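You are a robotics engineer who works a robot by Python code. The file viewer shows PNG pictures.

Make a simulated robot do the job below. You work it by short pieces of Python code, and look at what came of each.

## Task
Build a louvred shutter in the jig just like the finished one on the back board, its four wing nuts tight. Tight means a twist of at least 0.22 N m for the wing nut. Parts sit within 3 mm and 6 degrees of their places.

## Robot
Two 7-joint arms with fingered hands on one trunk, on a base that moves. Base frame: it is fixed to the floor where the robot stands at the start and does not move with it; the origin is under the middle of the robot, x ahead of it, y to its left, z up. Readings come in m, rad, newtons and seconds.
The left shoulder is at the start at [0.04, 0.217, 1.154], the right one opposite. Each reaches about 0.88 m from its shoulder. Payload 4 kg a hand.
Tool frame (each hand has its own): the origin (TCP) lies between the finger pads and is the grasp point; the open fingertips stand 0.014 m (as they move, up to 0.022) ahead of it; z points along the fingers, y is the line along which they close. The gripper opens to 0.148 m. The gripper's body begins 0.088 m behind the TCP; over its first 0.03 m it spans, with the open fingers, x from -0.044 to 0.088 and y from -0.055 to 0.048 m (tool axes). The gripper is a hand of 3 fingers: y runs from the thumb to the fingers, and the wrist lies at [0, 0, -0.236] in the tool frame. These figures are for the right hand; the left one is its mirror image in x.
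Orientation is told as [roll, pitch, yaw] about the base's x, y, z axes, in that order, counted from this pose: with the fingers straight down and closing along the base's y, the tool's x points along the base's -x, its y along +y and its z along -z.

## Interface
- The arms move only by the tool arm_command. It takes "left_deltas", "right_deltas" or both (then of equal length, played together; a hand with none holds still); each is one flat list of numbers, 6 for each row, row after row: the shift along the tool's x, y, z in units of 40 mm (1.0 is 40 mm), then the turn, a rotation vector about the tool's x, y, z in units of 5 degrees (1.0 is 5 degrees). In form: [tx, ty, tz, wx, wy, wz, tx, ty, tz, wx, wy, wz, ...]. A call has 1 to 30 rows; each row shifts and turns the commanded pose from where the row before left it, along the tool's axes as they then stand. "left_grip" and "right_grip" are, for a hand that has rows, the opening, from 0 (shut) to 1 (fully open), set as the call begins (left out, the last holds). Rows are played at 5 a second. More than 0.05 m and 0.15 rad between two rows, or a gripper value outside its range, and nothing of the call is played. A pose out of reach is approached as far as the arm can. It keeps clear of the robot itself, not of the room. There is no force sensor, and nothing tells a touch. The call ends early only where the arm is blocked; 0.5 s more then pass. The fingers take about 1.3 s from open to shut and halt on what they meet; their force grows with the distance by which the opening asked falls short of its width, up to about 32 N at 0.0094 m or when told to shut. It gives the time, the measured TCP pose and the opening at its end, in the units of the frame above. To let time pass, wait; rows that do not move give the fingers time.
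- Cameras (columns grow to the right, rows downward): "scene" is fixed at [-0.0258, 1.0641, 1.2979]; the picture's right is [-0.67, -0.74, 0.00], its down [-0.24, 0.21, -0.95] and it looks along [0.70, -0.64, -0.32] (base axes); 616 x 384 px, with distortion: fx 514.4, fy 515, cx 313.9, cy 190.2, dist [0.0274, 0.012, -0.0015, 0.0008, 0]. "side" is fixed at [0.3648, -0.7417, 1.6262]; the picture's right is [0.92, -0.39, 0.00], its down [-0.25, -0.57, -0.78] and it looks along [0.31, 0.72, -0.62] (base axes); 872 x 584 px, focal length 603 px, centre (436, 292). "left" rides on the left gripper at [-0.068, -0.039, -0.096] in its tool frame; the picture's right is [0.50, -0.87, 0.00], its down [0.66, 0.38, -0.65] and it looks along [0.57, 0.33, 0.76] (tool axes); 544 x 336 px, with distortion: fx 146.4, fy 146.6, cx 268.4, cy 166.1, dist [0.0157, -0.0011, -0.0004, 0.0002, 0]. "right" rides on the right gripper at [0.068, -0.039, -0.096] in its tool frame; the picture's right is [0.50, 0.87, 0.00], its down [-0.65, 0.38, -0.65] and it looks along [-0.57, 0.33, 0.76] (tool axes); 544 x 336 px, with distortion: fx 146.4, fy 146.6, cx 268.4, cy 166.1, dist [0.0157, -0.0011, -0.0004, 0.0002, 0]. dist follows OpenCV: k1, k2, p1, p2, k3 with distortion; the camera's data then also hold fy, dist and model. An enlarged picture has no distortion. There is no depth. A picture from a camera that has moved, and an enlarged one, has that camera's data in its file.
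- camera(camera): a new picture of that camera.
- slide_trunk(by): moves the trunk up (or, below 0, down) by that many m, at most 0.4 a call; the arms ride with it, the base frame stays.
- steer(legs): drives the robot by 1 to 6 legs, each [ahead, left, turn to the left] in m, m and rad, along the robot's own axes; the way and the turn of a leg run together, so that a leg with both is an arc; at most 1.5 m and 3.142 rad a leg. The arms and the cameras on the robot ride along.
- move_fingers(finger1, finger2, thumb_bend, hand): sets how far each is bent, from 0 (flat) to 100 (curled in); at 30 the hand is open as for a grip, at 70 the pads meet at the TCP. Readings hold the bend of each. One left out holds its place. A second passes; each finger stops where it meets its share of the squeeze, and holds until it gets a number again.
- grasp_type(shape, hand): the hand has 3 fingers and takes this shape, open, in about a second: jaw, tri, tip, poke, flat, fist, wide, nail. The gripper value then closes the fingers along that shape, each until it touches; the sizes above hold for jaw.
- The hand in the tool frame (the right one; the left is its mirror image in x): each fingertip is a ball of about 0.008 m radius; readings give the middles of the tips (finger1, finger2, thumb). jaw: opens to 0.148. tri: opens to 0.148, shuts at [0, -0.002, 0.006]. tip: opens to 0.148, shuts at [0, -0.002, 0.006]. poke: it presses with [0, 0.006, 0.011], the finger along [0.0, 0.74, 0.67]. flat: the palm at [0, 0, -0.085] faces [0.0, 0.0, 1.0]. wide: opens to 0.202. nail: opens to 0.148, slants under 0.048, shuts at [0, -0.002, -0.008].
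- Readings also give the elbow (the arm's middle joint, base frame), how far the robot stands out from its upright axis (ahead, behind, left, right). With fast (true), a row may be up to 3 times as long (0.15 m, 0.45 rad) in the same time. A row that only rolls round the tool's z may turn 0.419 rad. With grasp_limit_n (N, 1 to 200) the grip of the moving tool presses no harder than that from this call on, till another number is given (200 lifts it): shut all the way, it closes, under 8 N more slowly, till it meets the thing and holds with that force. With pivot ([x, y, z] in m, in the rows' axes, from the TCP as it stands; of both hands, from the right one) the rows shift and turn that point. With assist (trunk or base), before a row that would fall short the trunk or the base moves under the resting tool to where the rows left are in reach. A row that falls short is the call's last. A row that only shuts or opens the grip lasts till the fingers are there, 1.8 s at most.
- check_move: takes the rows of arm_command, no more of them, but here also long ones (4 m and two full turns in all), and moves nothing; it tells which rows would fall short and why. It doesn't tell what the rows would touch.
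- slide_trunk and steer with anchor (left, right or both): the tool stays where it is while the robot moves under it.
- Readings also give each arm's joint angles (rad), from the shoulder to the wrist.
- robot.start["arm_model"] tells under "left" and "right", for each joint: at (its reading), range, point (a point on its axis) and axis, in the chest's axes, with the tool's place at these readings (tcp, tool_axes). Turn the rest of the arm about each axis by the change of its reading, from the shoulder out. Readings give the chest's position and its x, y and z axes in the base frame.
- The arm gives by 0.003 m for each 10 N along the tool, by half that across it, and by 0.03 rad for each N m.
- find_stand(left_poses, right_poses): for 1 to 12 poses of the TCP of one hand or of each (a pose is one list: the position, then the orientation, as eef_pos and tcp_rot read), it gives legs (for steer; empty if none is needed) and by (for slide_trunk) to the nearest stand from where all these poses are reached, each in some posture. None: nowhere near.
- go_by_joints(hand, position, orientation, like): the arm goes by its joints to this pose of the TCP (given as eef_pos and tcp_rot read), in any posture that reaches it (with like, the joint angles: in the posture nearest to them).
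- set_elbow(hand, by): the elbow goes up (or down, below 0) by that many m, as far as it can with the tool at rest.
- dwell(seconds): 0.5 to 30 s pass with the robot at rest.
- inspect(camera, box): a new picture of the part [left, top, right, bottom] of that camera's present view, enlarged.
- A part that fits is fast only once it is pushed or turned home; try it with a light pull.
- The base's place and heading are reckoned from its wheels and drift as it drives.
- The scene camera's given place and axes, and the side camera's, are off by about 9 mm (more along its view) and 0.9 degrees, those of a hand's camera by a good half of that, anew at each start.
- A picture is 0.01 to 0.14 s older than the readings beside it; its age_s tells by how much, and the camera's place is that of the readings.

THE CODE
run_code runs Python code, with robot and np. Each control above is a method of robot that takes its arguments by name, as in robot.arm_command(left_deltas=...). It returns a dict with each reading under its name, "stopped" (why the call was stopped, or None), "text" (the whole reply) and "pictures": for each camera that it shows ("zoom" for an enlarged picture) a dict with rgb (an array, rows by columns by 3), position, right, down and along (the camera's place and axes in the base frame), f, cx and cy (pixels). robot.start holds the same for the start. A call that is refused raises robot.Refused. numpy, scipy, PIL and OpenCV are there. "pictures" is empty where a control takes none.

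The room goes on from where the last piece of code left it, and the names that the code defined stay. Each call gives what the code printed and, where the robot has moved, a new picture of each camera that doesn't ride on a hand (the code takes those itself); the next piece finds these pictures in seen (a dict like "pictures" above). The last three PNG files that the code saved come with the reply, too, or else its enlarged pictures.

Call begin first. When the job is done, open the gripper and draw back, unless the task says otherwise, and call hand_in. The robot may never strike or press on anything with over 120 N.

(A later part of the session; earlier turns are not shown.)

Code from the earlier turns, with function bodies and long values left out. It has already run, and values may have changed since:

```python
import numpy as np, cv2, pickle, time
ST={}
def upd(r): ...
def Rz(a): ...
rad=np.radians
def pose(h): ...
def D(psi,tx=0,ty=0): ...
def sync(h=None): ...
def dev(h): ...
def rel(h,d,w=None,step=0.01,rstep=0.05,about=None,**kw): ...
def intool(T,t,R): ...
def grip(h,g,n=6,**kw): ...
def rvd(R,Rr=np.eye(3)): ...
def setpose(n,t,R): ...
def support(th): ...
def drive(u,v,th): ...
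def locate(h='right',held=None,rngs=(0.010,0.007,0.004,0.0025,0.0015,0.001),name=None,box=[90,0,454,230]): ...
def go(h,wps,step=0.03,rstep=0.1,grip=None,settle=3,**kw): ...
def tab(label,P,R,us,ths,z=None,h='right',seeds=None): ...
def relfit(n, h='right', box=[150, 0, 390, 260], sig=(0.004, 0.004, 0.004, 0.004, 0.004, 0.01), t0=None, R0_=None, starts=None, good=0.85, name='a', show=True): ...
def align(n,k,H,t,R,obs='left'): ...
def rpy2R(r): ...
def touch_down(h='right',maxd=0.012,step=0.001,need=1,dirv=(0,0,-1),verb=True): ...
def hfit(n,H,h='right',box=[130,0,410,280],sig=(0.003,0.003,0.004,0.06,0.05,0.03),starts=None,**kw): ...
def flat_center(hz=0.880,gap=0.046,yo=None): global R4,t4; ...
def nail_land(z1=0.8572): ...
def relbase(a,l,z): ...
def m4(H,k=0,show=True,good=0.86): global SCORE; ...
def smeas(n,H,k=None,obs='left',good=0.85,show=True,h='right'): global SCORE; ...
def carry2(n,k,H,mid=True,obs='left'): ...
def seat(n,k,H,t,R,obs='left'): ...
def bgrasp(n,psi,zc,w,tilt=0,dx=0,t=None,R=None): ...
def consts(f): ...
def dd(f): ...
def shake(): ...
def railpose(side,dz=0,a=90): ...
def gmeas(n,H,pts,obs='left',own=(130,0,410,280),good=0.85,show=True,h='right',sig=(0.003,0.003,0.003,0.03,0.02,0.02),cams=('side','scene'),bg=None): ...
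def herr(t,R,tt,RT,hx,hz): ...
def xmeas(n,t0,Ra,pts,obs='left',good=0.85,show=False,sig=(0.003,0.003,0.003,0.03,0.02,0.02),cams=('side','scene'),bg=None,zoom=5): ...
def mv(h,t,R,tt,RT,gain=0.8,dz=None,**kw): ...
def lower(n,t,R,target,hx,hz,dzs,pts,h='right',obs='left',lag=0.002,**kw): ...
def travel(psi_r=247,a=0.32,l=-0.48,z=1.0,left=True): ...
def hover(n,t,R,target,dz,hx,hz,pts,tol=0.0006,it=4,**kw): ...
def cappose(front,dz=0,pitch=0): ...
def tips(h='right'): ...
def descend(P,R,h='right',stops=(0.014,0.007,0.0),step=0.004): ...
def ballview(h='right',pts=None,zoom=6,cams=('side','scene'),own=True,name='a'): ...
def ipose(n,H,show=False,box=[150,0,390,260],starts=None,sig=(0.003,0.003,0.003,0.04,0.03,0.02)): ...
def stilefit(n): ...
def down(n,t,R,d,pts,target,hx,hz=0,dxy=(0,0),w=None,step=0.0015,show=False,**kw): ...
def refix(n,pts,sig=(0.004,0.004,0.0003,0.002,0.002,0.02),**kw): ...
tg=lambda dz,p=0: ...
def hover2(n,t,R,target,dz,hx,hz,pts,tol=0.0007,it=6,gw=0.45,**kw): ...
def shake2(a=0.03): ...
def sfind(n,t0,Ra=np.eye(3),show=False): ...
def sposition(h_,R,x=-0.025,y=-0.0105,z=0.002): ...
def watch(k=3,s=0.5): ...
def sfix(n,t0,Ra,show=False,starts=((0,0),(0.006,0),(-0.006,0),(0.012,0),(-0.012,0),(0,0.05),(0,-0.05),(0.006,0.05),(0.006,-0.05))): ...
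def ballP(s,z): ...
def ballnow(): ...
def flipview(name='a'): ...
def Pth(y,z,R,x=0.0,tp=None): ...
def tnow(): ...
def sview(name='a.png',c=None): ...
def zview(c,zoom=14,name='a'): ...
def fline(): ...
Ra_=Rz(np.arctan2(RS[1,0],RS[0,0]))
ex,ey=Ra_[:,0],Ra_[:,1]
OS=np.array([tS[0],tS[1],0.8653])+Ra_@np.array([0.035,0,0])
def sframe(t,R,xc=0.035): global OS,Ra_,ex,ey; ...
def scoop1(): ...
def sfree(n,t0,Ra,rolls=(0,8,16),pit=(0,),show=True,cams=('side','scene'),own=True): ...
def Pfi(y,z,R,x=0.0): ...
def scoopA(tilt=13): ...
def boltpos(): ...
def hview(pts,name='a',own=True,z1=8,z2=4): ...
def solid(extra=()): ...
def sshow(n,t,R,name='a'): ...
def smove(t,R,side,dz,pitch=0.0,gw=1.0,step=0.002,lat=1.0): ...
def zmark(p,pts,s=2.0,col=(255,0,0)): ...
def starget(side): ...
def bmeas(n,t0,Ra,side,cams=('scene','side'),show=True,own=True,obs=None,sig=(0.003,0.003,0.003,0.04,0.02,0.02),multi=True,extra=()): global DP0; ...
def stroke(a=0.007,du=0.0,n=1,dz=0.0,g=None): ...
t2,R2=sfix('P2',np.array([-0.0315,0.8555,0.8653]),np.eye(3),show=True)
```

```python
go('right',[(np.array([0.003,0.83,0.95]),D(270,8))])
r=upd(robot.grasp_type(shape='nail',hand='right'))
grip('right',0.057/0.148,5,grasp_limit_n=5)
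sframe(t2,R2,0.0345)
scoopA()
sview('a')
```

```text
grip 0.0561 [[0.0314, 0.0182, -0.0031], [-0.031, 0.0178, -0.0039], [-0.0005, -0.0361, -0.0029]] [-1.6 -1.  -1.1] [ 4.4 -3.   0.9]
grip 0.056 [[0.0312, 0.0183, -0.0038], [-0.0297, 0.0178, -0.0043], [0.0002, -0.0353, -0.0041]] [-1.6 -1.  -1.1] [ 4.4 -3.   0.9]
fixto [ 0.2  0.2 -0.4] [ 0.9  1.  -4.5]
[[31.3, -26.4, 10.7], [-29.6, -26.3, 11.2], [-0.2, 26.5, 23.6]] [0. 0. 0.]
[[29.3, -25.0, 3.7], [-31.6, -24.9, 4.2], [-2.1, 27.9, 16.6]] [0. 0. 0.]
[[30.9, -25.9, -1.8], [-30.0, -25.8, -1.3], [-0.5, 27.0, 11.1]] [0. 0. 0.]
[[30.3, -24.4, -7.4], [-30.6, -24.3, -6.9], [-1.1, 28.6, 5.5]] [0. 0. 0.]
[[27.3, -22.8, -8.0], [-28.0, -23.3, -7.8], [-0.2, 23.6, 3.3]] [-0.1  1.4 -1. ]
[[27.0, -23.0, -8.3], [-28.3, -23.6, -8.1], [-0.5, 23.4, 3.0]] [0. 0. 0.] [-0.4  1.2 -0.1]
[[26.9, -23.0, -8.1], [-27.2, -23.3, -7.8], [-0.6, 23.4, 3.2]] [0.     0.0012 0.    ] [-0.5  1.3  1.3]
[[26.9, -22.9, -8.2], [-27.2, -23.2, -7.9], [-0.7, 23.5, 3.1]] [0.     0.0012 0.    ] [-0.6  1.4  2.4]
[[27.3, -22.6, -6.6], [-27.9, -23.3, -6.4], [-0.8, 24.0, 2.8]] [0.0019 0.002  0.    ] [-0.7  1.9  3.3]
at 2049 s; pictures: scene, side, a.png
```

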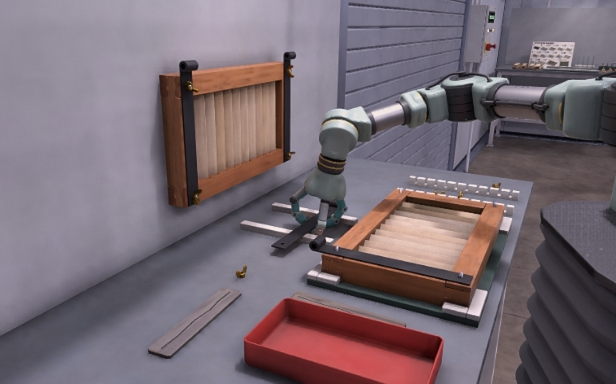

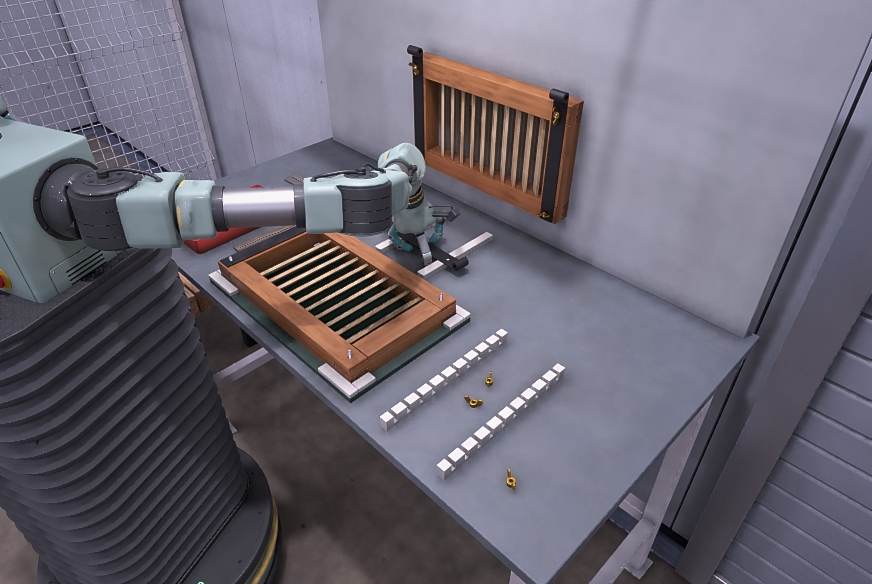

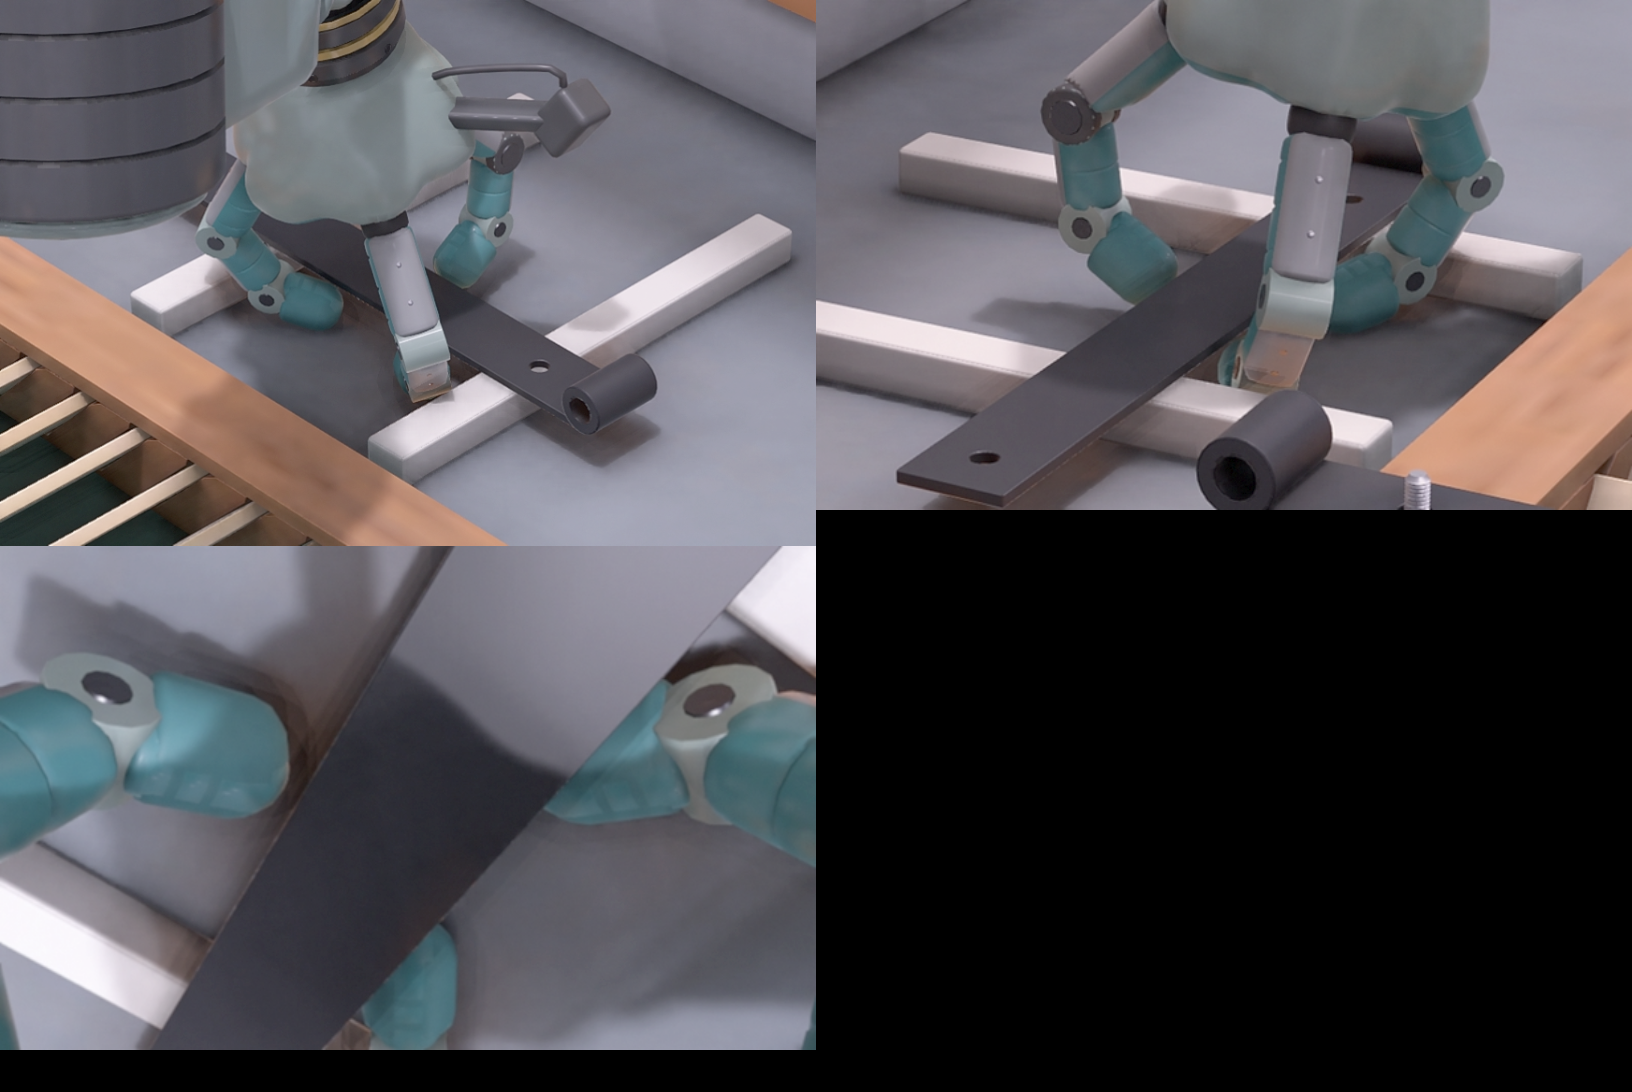

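```python
rel('right',ey*0.001+np.array([0,0,0.0012]),step=0.003,settle=0)
rel('right',ey*0.002,step=0.002,settle=5,grip=0.030/0.148,grasp_limit_n=12)
print(tnow(),dev('right')[0],ST['right_opening'])
sview('b')
t2,R2=sfree('P2',np.array([t2[0],t2[1]-0.005,0.868]),Ra_,rolls=(-6,-14,0),show=False); print(np.round((t2+R2@[0.0345,0,0]-OS)*1000,1))
```

```text
[[13.9, -16.5, -7.4], [-14.5, -14.8, -7.1], [-0.6, 13.5, -2.6]] [-0.4  0.7 -1.5] 0.0238
  refined 0.928
P2 [-0.0315  0.8495  0.8673] [-6.84  0.04 -0.71] 0.93
[ 0.9 -6.   2. ]
at 2051 s; pictures: scene, side, b.png
```

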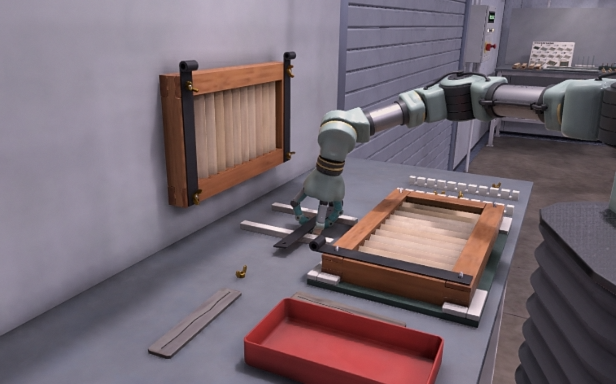

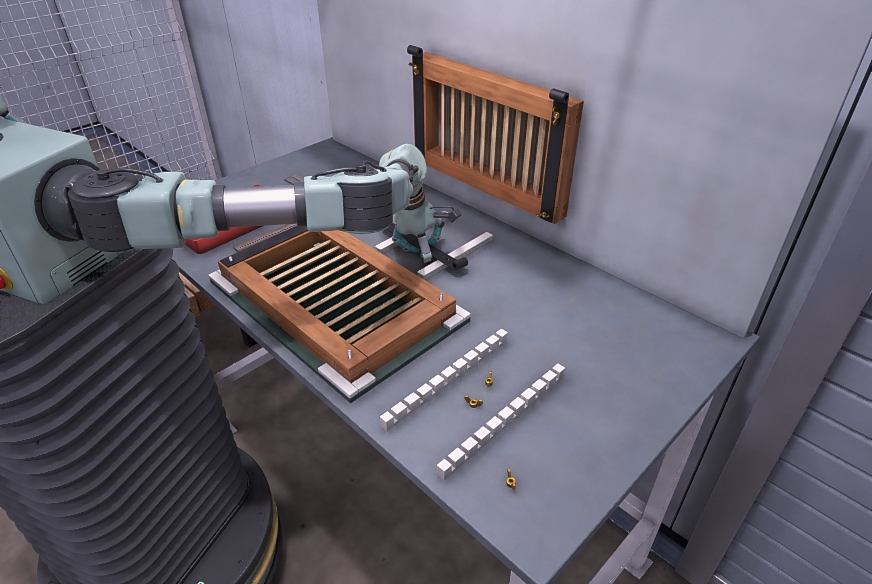

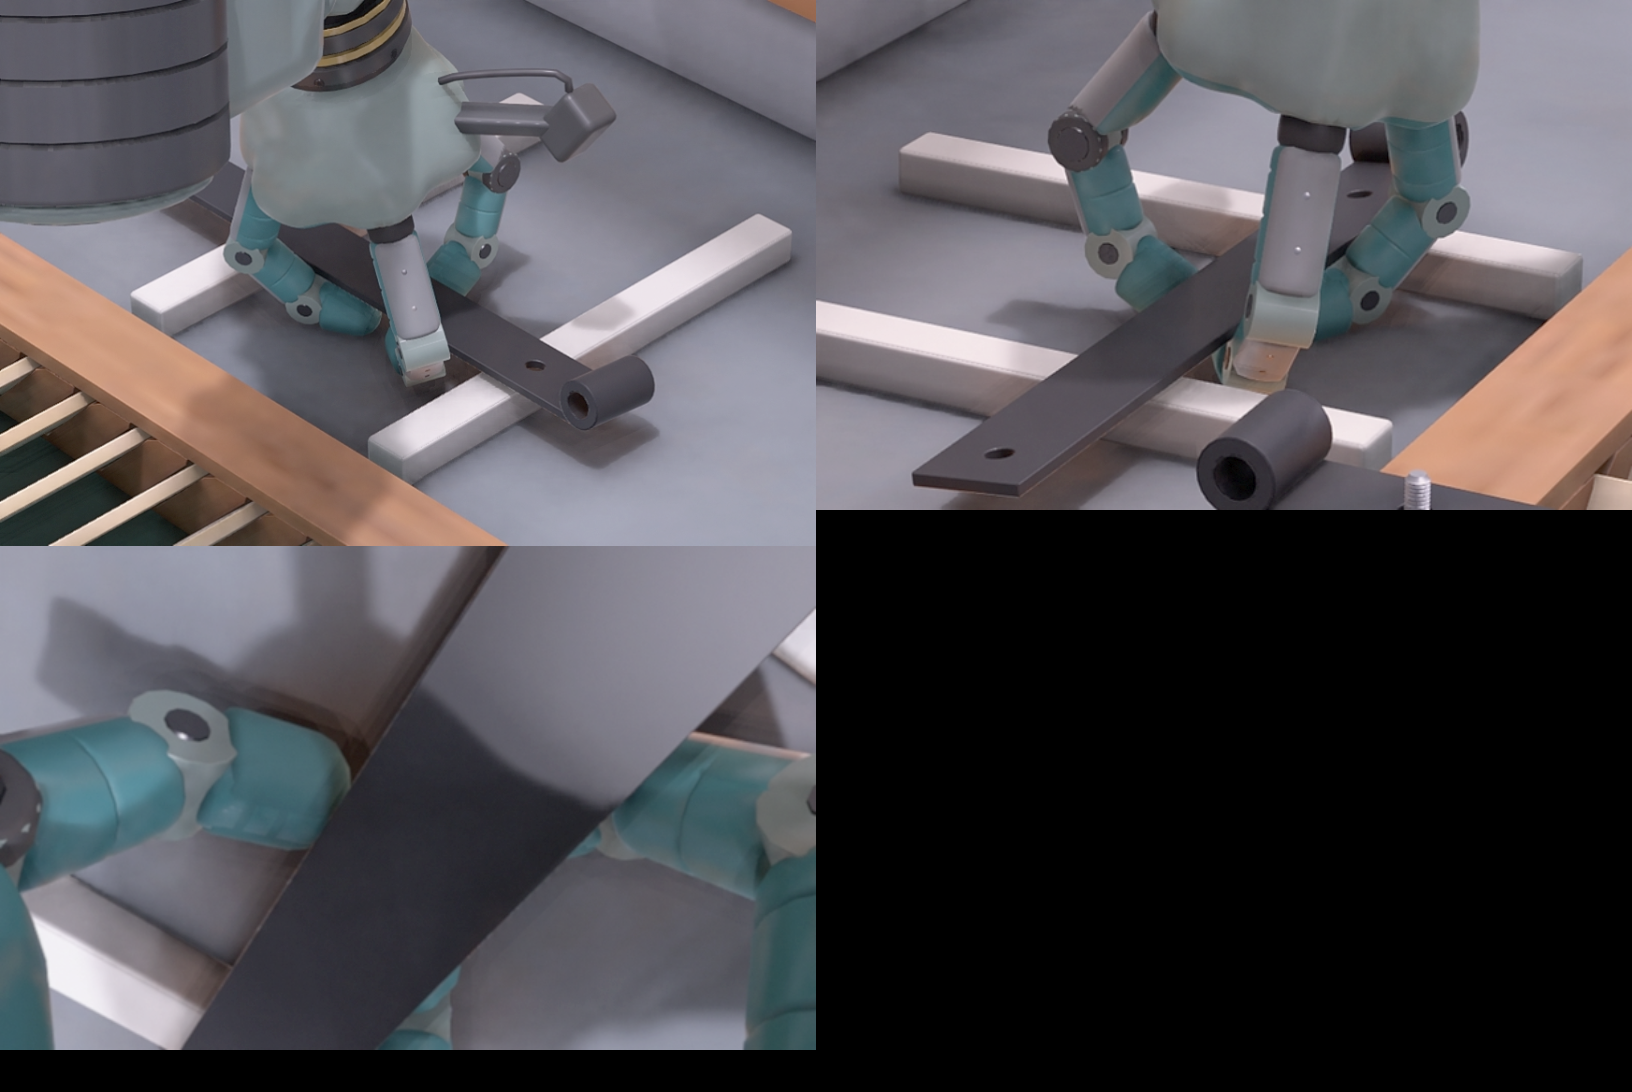

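```python
for f in [rel,fline,tnow,sfree,ipose,sview,zview,grip,go,bmeas,smove,stroke,starget,sshow]:
    try: dd(f)
    except Exception as e: print(f,e)
print(tnow())
```

```text
rel CMD h =>P, R; w Rv w () =>Q, Q; R @ =>R; about np array|self about () Q, P np array|self about () - @ + =>P; goto h, P np array|self d float () + R, step rstep kw ()
fline pose 'right' () =>P, R; P, R tips () None 2 mean|self 0 () @ +
tnow pose 'right' () =>P, R; np round|self tips () R T @ P + OS - Ra_ @ 1000 * 1 () tolist|self ()
sfree frame n () =>bg; fx SP p =>p, t0; Ra np array|self p () @ + =>p; 5 cams ('zoom', 'cams') () =>sh; None =>best_; rolls =>ro; pit =>pi; Ra Rv rad ro () rad pi () 0 () @ =>R1; (0, 0.004, -0.004) a c =>a; (0, 0.003, -0.003) =>c; 0 a c 0 0 0 =>st; =>a; =>c; fitmulti n, sh t0, R1 bg (0.004, 0.006, 0.004, 0.15, 0.03, 0.03) st (0.004, 0.002, 0.001, 0.0007) 0.88 () =>r; best_ r 0 0 best_ 0 bool(>) r 0 =>best_; best_ 0 0.88 bool(>) refine n, best_ 1 best_ 2 bg 0.8 sh (0.004, 0.004, 0.004, 0.1, 0.03, 0.03) ('shots', 'sig') () =>a; show showfit n, a 1 a 2 bg, sh ('shots',) () print n np round|self a 1 4 () rvd a 2 () round a 0 2 () () a 1 a 2 =>p; =>c; =>a;
ipose pose 'right' () =>T; fromtool T, H () =>t0, Ra; relfit n, box t0, Ra sig, show starts ((0, 0, 0, 0, 0, 0), (0, 0.0015, 0, 0, 0, 0), (0, -0.0015, 0, 0, 0, 0), (0, 0, -0.002, 0, 0, 0), (0, 0, 0.002, 0, 0, 0), (0, 0.003, 0, 0, 0, 0), (0, -0.003, 0, 0, 0, 0), (0, 0, -0.002, 0, 0.03, 0), (0, 0, -0.002, 0, -0.03, 0)) ('box', 't0', 'R0_', 'sig', 'show', 'starts') () =>t, R; =>T; intool T, t R () =>H, H; 1 (0, 0) 0 bool(>) np diag|self (1, -1, -1.0) () np diag|self (-1, 1, -1.0) () =>B; print '   H' np round|self H 0 1000 * 1 () rvd H 1 B @ () ST 'right_fingertips' () H
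sview c OS np array|self (0, 0.0, 0.008) () + c =>c; =>ims; fx c 6 ('side', 'scene') ('pts', 'zoom', 'cams') () =>s; s 0 =>p, ims; append|self cv2 resize|self p 'rgb' 816 int 816 p 'rgb' shape 0 * p 'rgb' shape 1 / () () () pose 'right' () =>P, R; look 'right' P, R np array|self (0, 0, 0.006) () @ + 3 ('zoom',) () 0 =>p, ims; append|self cv2 resize|self p 'rgb' (816, 504) () () ims im =>im; np clip|self 255 im 255.0 / 0.7 ** * 0 255 () astype|self np uint8 () =>ims; =>im; sheet ims, name 2 ('cols',) () =>im;
zview =>ims; fx c zoom ('side', 'scene') ('pts', 'zoom', 'cams') () =>s; s 0 =>p, ims; append|self cv2 resize|self p 'rgb' 816 int 816 p 'rgb' shape 0 * p 'rgb' shape 1 / () () () pose 'right' () =>P, R; tips () 2 tips () 0 =>q; look 'right' P, R q @ + 6 ('zoom',) () 0 =>p, ims; append|self cv2 resize|self p 'rgb' (816, 504) () () ims im =>im; np clip|self 255 im 255.0 / 0.6 ** * 0 255 () astype|self np uint8 () =>ims; =>im; sheet ims, name 2 ('cols',) () =>im;
grip play h 0 6 * n * g 0 ('grip', 'settle') kw () =>r; print 'grip' ST h '_opening' + ST h '_fingertips' + dev h () () () r
go reach h, wps w =>w, w; None 2 =>w; () =>ok, t; ok Exception t () play h path_rows CMD h wps step rstep () () grip, settle kw () =>r; r 'stopped' Exception 'stopped ' str r 'stopped' () + () r =>w;
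bmeas solid extra () =>bg; ((-0.11, 0, -0.008), (0.115, 0, -0.008)) p =>p, t0; Ra np array|self p () @ + =>pts; =>p; fx pts 6 cams ('pts', 'zoom', 'cams') () =>sh; =>hs; own hs append|self tiles 'right' 3 (130, 0, 410, 280) ('zoom', 'box') () look 'right' pts 0 (0, 0.01, -0.01) + 6 ('zoom',) () + () obs hs append|self look obs, pts 0 3 ('zoom',) () look obs, pts 1 3 ('zoom',) () + () hs =>s; s =>p, p; 'cam' 'right' bool(==) DP0 copy|self () np zeros|self 6 () p 'dp' =>; sh, hs + =>sh; fixcams hs, bg n, t0 Ra (0.0015, 0.002) (0.002, 0.0015, 0.001, 0.0006) ('sg', 'rngs') () multi ((0, 0, 0, 0, 0, 0), (0.002, 0, 0, 0, 0, 0), (-0.002, 0, 0, 0, 0, 0), (0, 0.002, 0, 0, 0, 0), (0, -0.002, 0, 0, 0, 0), (0, 0, 0.002, 0, 0, 0), (0, 0, -0.002, 0, 0, 0), (0, 0, -0.002, 0.1, 0, 0), (0, 0, -0.002, -0.1, 0, 0)) (0, 0, 0, 0, 0, 0) =>st; fitmulti n, sh t0, Ra bg, sig st (0.003, 0.0015, 0.0007) 0.88 () =>r; r 0 1 r 0 2 =>R; =>t; refine n t R bg 0.85 sh, sig ('shots', 'sig') () =>a; a 1 a 2 =>R; =>t; sh globals () 'LASTS' =>; bg globals () 'LASTB' =>; show sshow n t R () starget side () =>tt; =>RT; herr t R tt RT 0.11 0.0 () =>e; print '  in tool' np round|self intool pose 'right' () t R (0.035, 0, 0) @ + R () 0 1000 * 1 () np round|self tips () 1000 * 1 () tolist|self () dev 'right' () 0 () t R e =>p;
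smove starget side () =>tt, RT; intool pose 'right' () t, R () =>Hm; RT Rv 0 rad pitch () 0 () @ =>RT2; Rot from_matrix|self RT2, R T @ () as_rotvec|self () gw * =>w; 0 w 1 =>; tt 0 0 dz + t - np array|self lat, lat 1 () * =>d; rel 'right' d, w t, step 0.02 3 ('w', 'about', 'step', 'rstep', 'settle') () fromtool pose 'right' () Hm ()
stroke range n () =>i; rel 'right' du, n / 0.5 * a, dz n / 0.25 * 0.003 0 i 0 bool(==) g None ('step', 'settle', 'grip') () rel 'right' du, n / 0.5 * -2 a * dz, n / 0.5 * 0.003 0 ('step', 'settle') () rel 'right' 0 a, dz n / 0.25 * 0.003 i, n 1 - bool(<) 0 3 ('step', 'settle') ()
starget BOLT side 0 BOLT side 1 =>b, a; b, a - =>d; np array|self a, b + 2 / 0.9047 () Rz np arctan2|self d 1 d 0 () ()
sshow M () =>m; list LASTB E () m =>E; list LASTB B () m =>B; partm m, n t, R () LASTS s p =>s, s; =>p, p; =>ps; =>s; =>p; ps p =>p, p; 'cam' 'right' bool(==) p =>own; =>p; ps p =>p, p; 'cam' 'right' bool(!=) p =>oth; =>p; oth None 4 own own 1 own -1 + =>sel; sel p =>p; cv2 resize|self overlay p, m 872 p 'rgb' shape 1 / ('s',) () (816, 520) cv2 INTER_AREA ('interpolation',) () =>ims; =>p; sheet ims, name 2 ('cols',) () =>p; =>s; =>p; =>p; =>p;
[[13.9, -16.5, -7.4], [-14.5, -14.8, -7.1], [-0.6, 13.5, -2.6]]
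at 2051 s; pictures: none, as the robot has not moved
```

```python
print(pose('right')[0], rvd(pose('right')[1]@D(270,0).T), dev('right')[0], ST['right_opening'])
sview('a.png')
rel('right',[0,0,-0.0005],w=-ex*rad(13.0),about=fline(),step=0.003,rstep=0.035,settle=2)
print(tnow(), dev('right')[0], ST['right_opening'])
sview('b.png')
```

```text
[0.0015 0.8516 0.8495] [13.06 -0.12 -0.51] [-0.4  0.7 -1.5] 0.0238
[[19.2, -17.2, -8.3], [-20.5, -16.9, -7.9], [-1.4, 15.9, -8.6]] [-0.9  0.2  0. ] 0.0298
at 2053 s; pictures: scene, side, a.png.png, b.png.png
```

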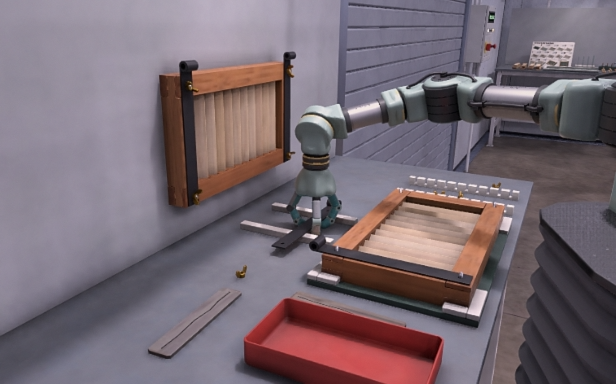

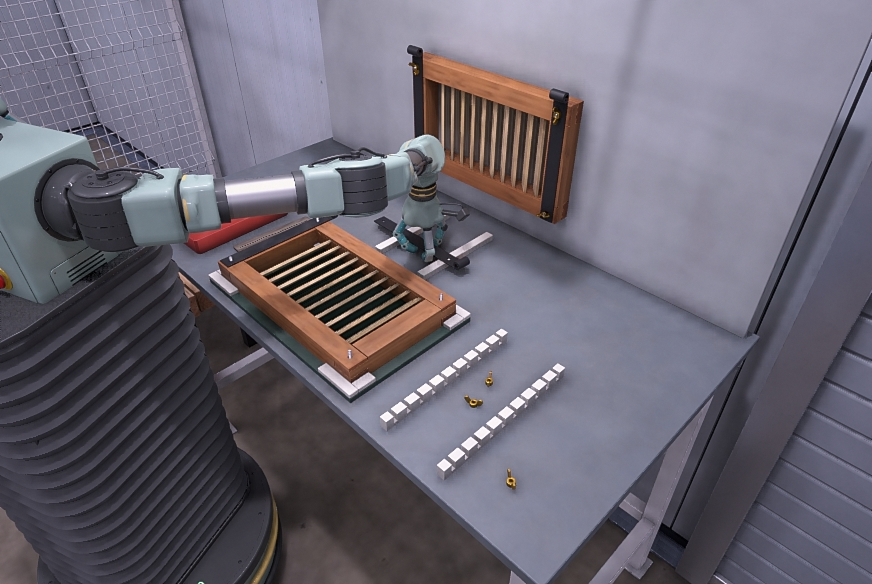

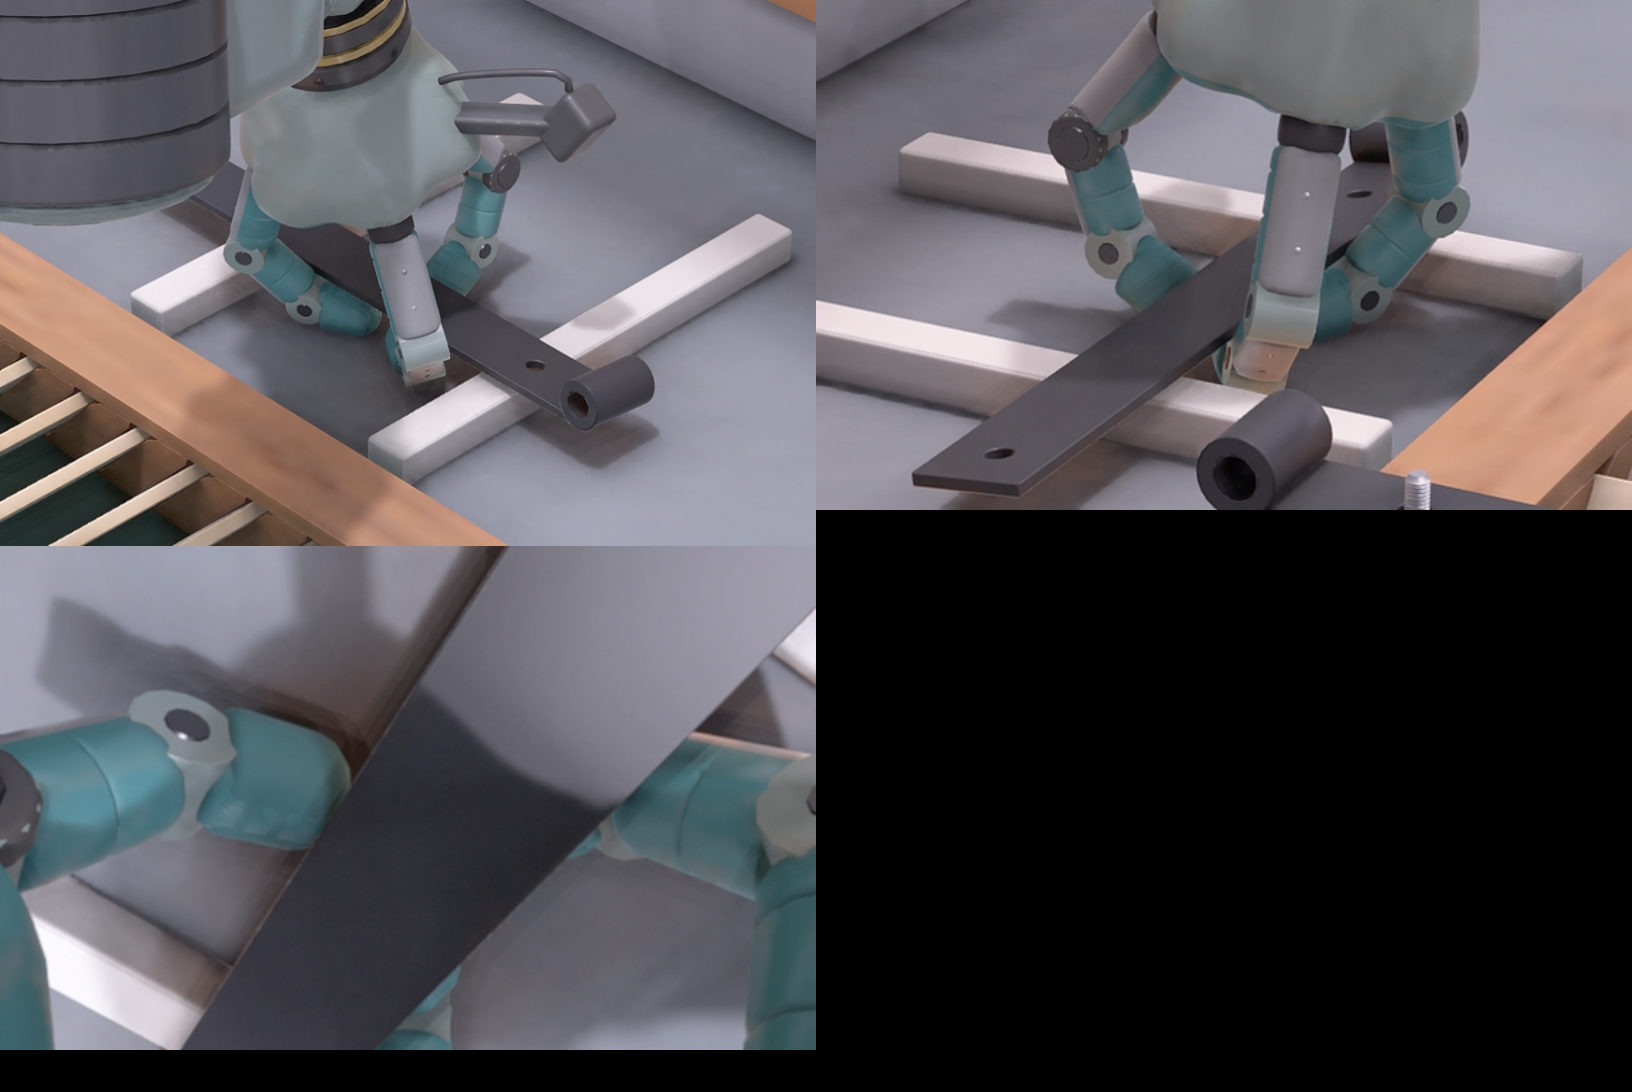

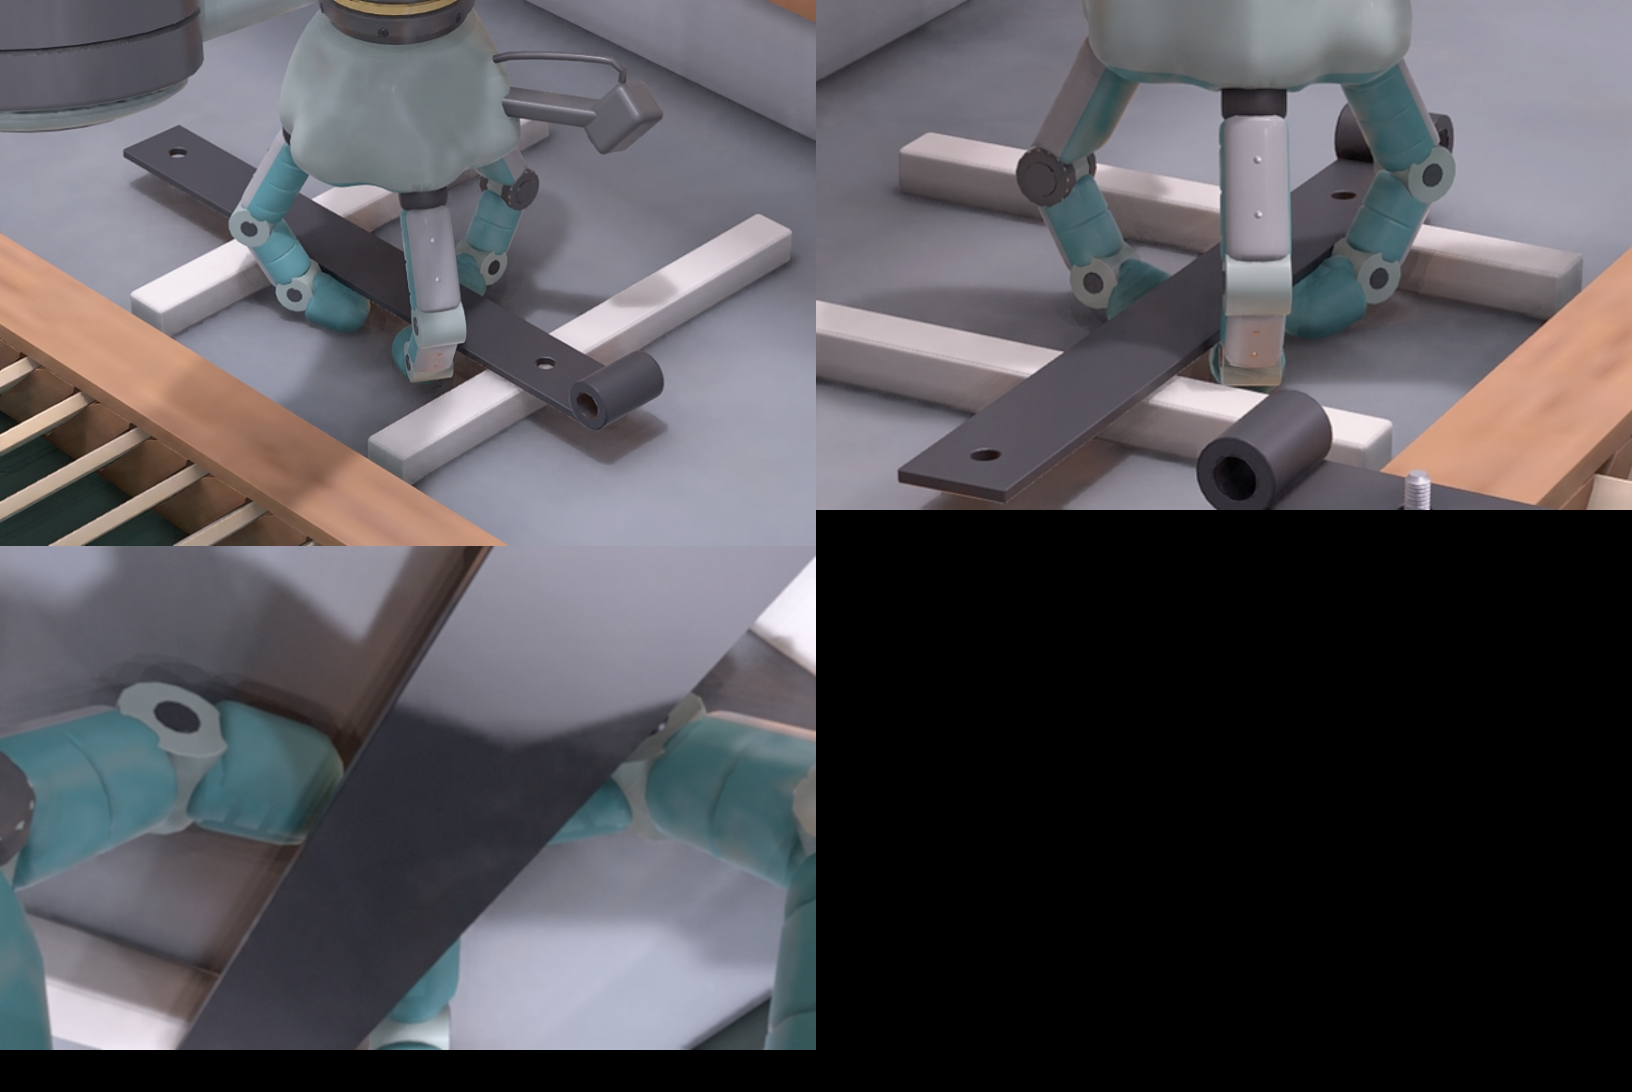

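```python
t2,R2=sfree('P2',t2,R2,rolls=(0,4,-4))
print(np.round((t2+R2@[0.0345,0,0]-OS)@Ra_*1000,1), rvd(Ra_.T@R2), tnow())
```

```text
refined 0.915
P2 [-0.0314  0.8545  0.8659] [-2.15  0.   -0.4 ] 0.91
[ 1.  -0.8  0.6] [-2.15 -0.01  0.38] [[19.2, -17.2, -8.3], [-20.5, -16.9, -7.9], [-1.4, 15.9, -8.6]]
at 2053 s; pictures: a.png
```

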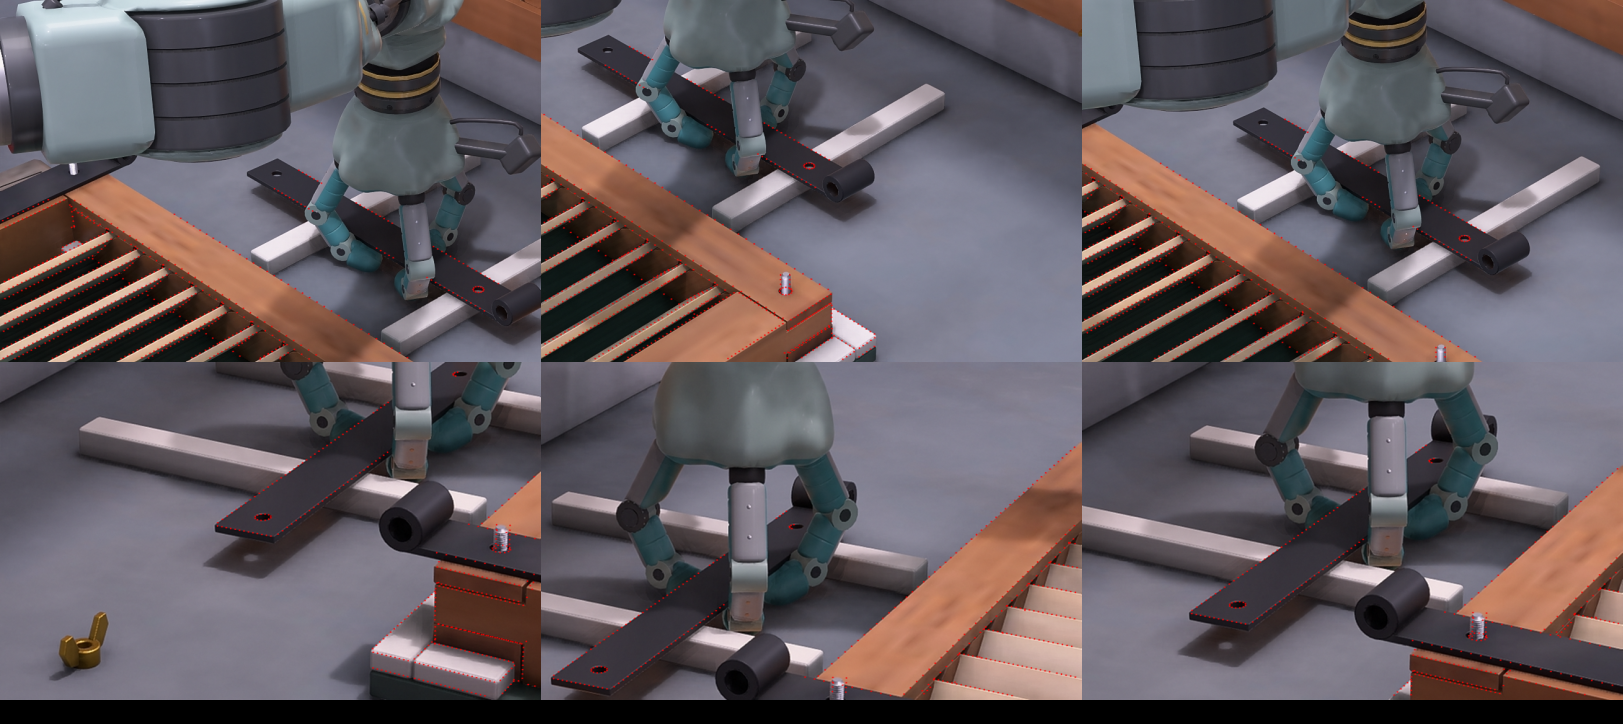

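```python
for o in (0.024,0.018):
    _=grip('right',o/0.148,6,grasp_limit_n=6)
    print(tnow())
t2,R2=sfree('P2',t2,R2,rolls=(0,4,-4))
print(np.round((t2+R2@[0.0345,0,0]-OS)@Ra_*1000,1), rvd(Ra_.T@R2), tnow())
sview('b')
```

```text
grip 0.0223 [[0.0151, 0.0092, -0.0104], [-0.0143, 0.0091, -0.0101], [-0.0002, -0.0182, -0.0101]] [-1.1  0.4 -0.9] [2.2 2.2 5.3]
[[13.8, -14.8, -7.7], [-15.6, -14.8, -7.9], [-1.6, 12.5, -8.0]]
grip 0.0173 [[0.0118, 0.0077, -0.0106], [-0.0129, 0.0079, -0.0099], [-0.0001, -0.0142, -0.0106]] [-1.   0.4 -1. ] [2.2 2.2 5.3]
[[10.7, -13.2, -7.6], [-14.0, -13.6, -8.2], [-1.3, 8.6, -7.6]]
  refined 0.916
P2 [-0.0301  0.8587  0.8657] [ 0.47 -0.03 -0.  ] 0.92
[2.2 3.6 0.4] [ 0.47 -0.03  0.78] [[10.7, -13.2, -7.6], [-14.0, -13.6, -8.2], [-1.3, 8.6, -7.6]]
at 2057 s; pictures: scene, side, a.png, b.png
```

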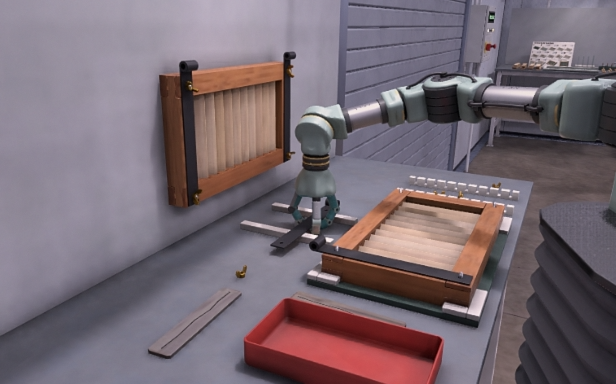

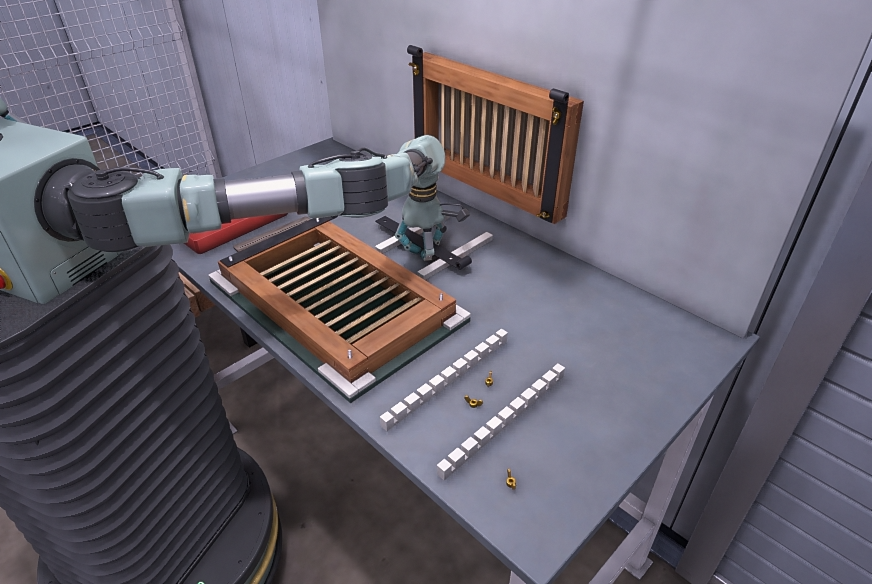

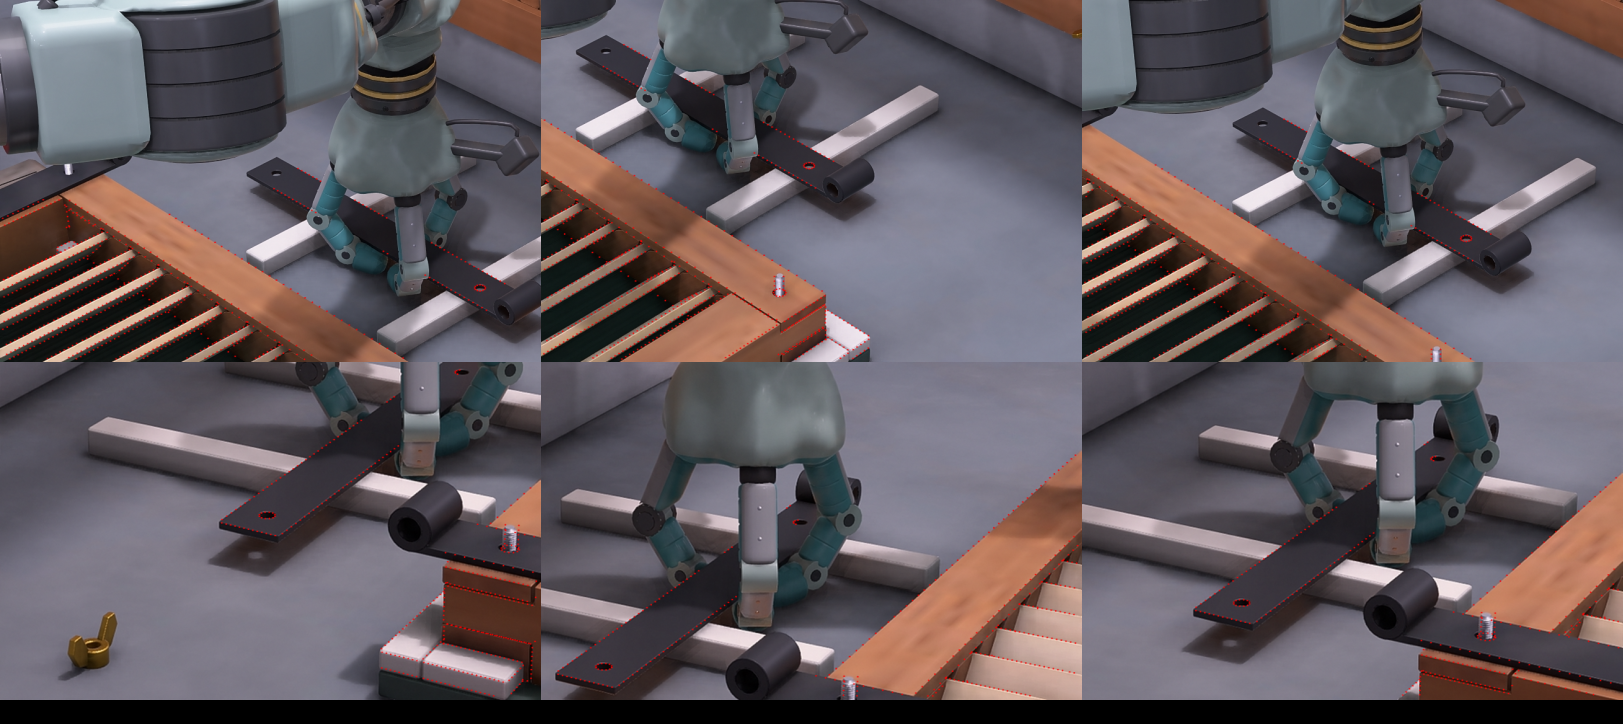

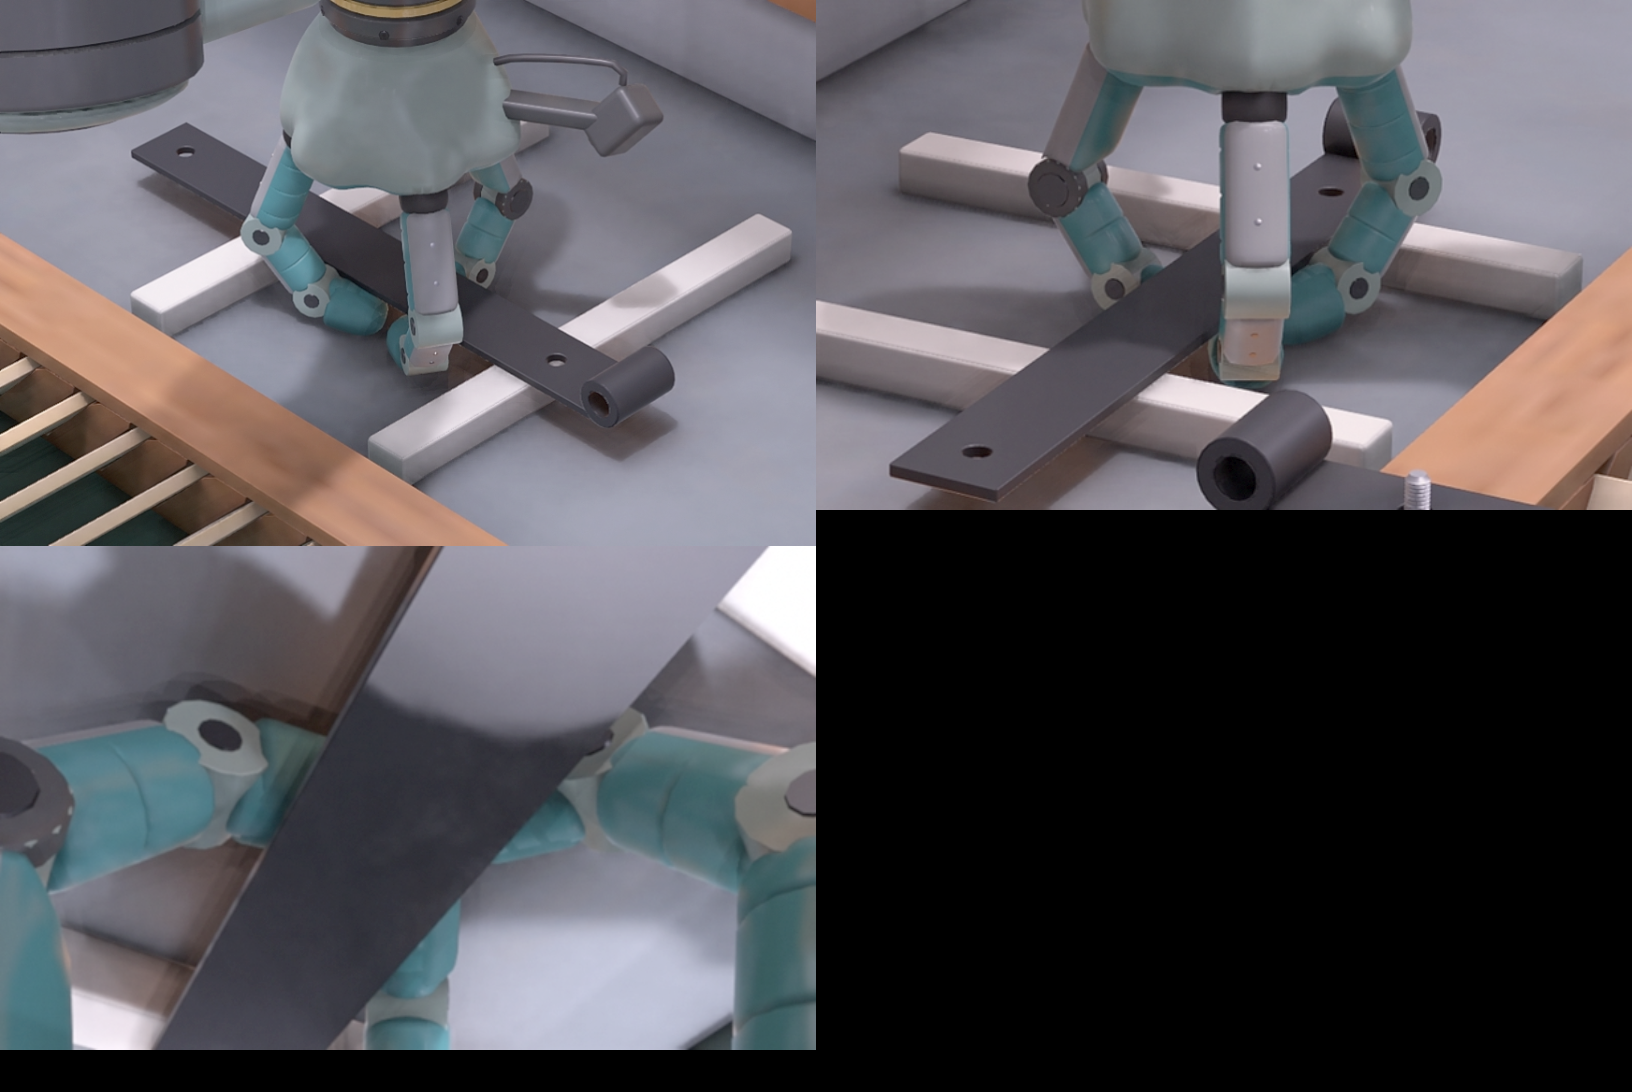

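```python
rel('right',[0,0,0.010],step=0.002,settle=3)
print(tnow())
t2,R2=sfree('P2',t2+[0,0,0.009],R2,rolls=(0,4,-4))
print(np.round((t2+R2@[0.0345,0,0]-OS)@Ra_*1000,1), rvd(Ra_.T@R2), tnow())
H2=intool(pose('right'),t2,R2); print(np.round(H2[0]*1000,1), np.round(tips()*1000,1))
```

```text
[[13.4, -13.0, -1.1], [-14.3, -12.1, -1.5], [-0.4, 12.1, -1.6]]
  refined 0.808
P2 [-0.0301  0.8587  0.8741] [ 1.95 -0.2  -0.49] 0.81
[2.2 3.4 8.9] [ 1.95 -0.18  0.29] [[13.4, -13.0, -1.1], [-14.3, -12.1, -1.5], [-0.4, 12.1, -1.6]]
[-32.2  -8.1 -18.6] [[ 13.5   8.3  -8.8]
 [-14.2   7.3  -8.3]
 [ -0.2 -16.8  -8.3]]
at 2059 s; pictures: scene, side, a.png
```

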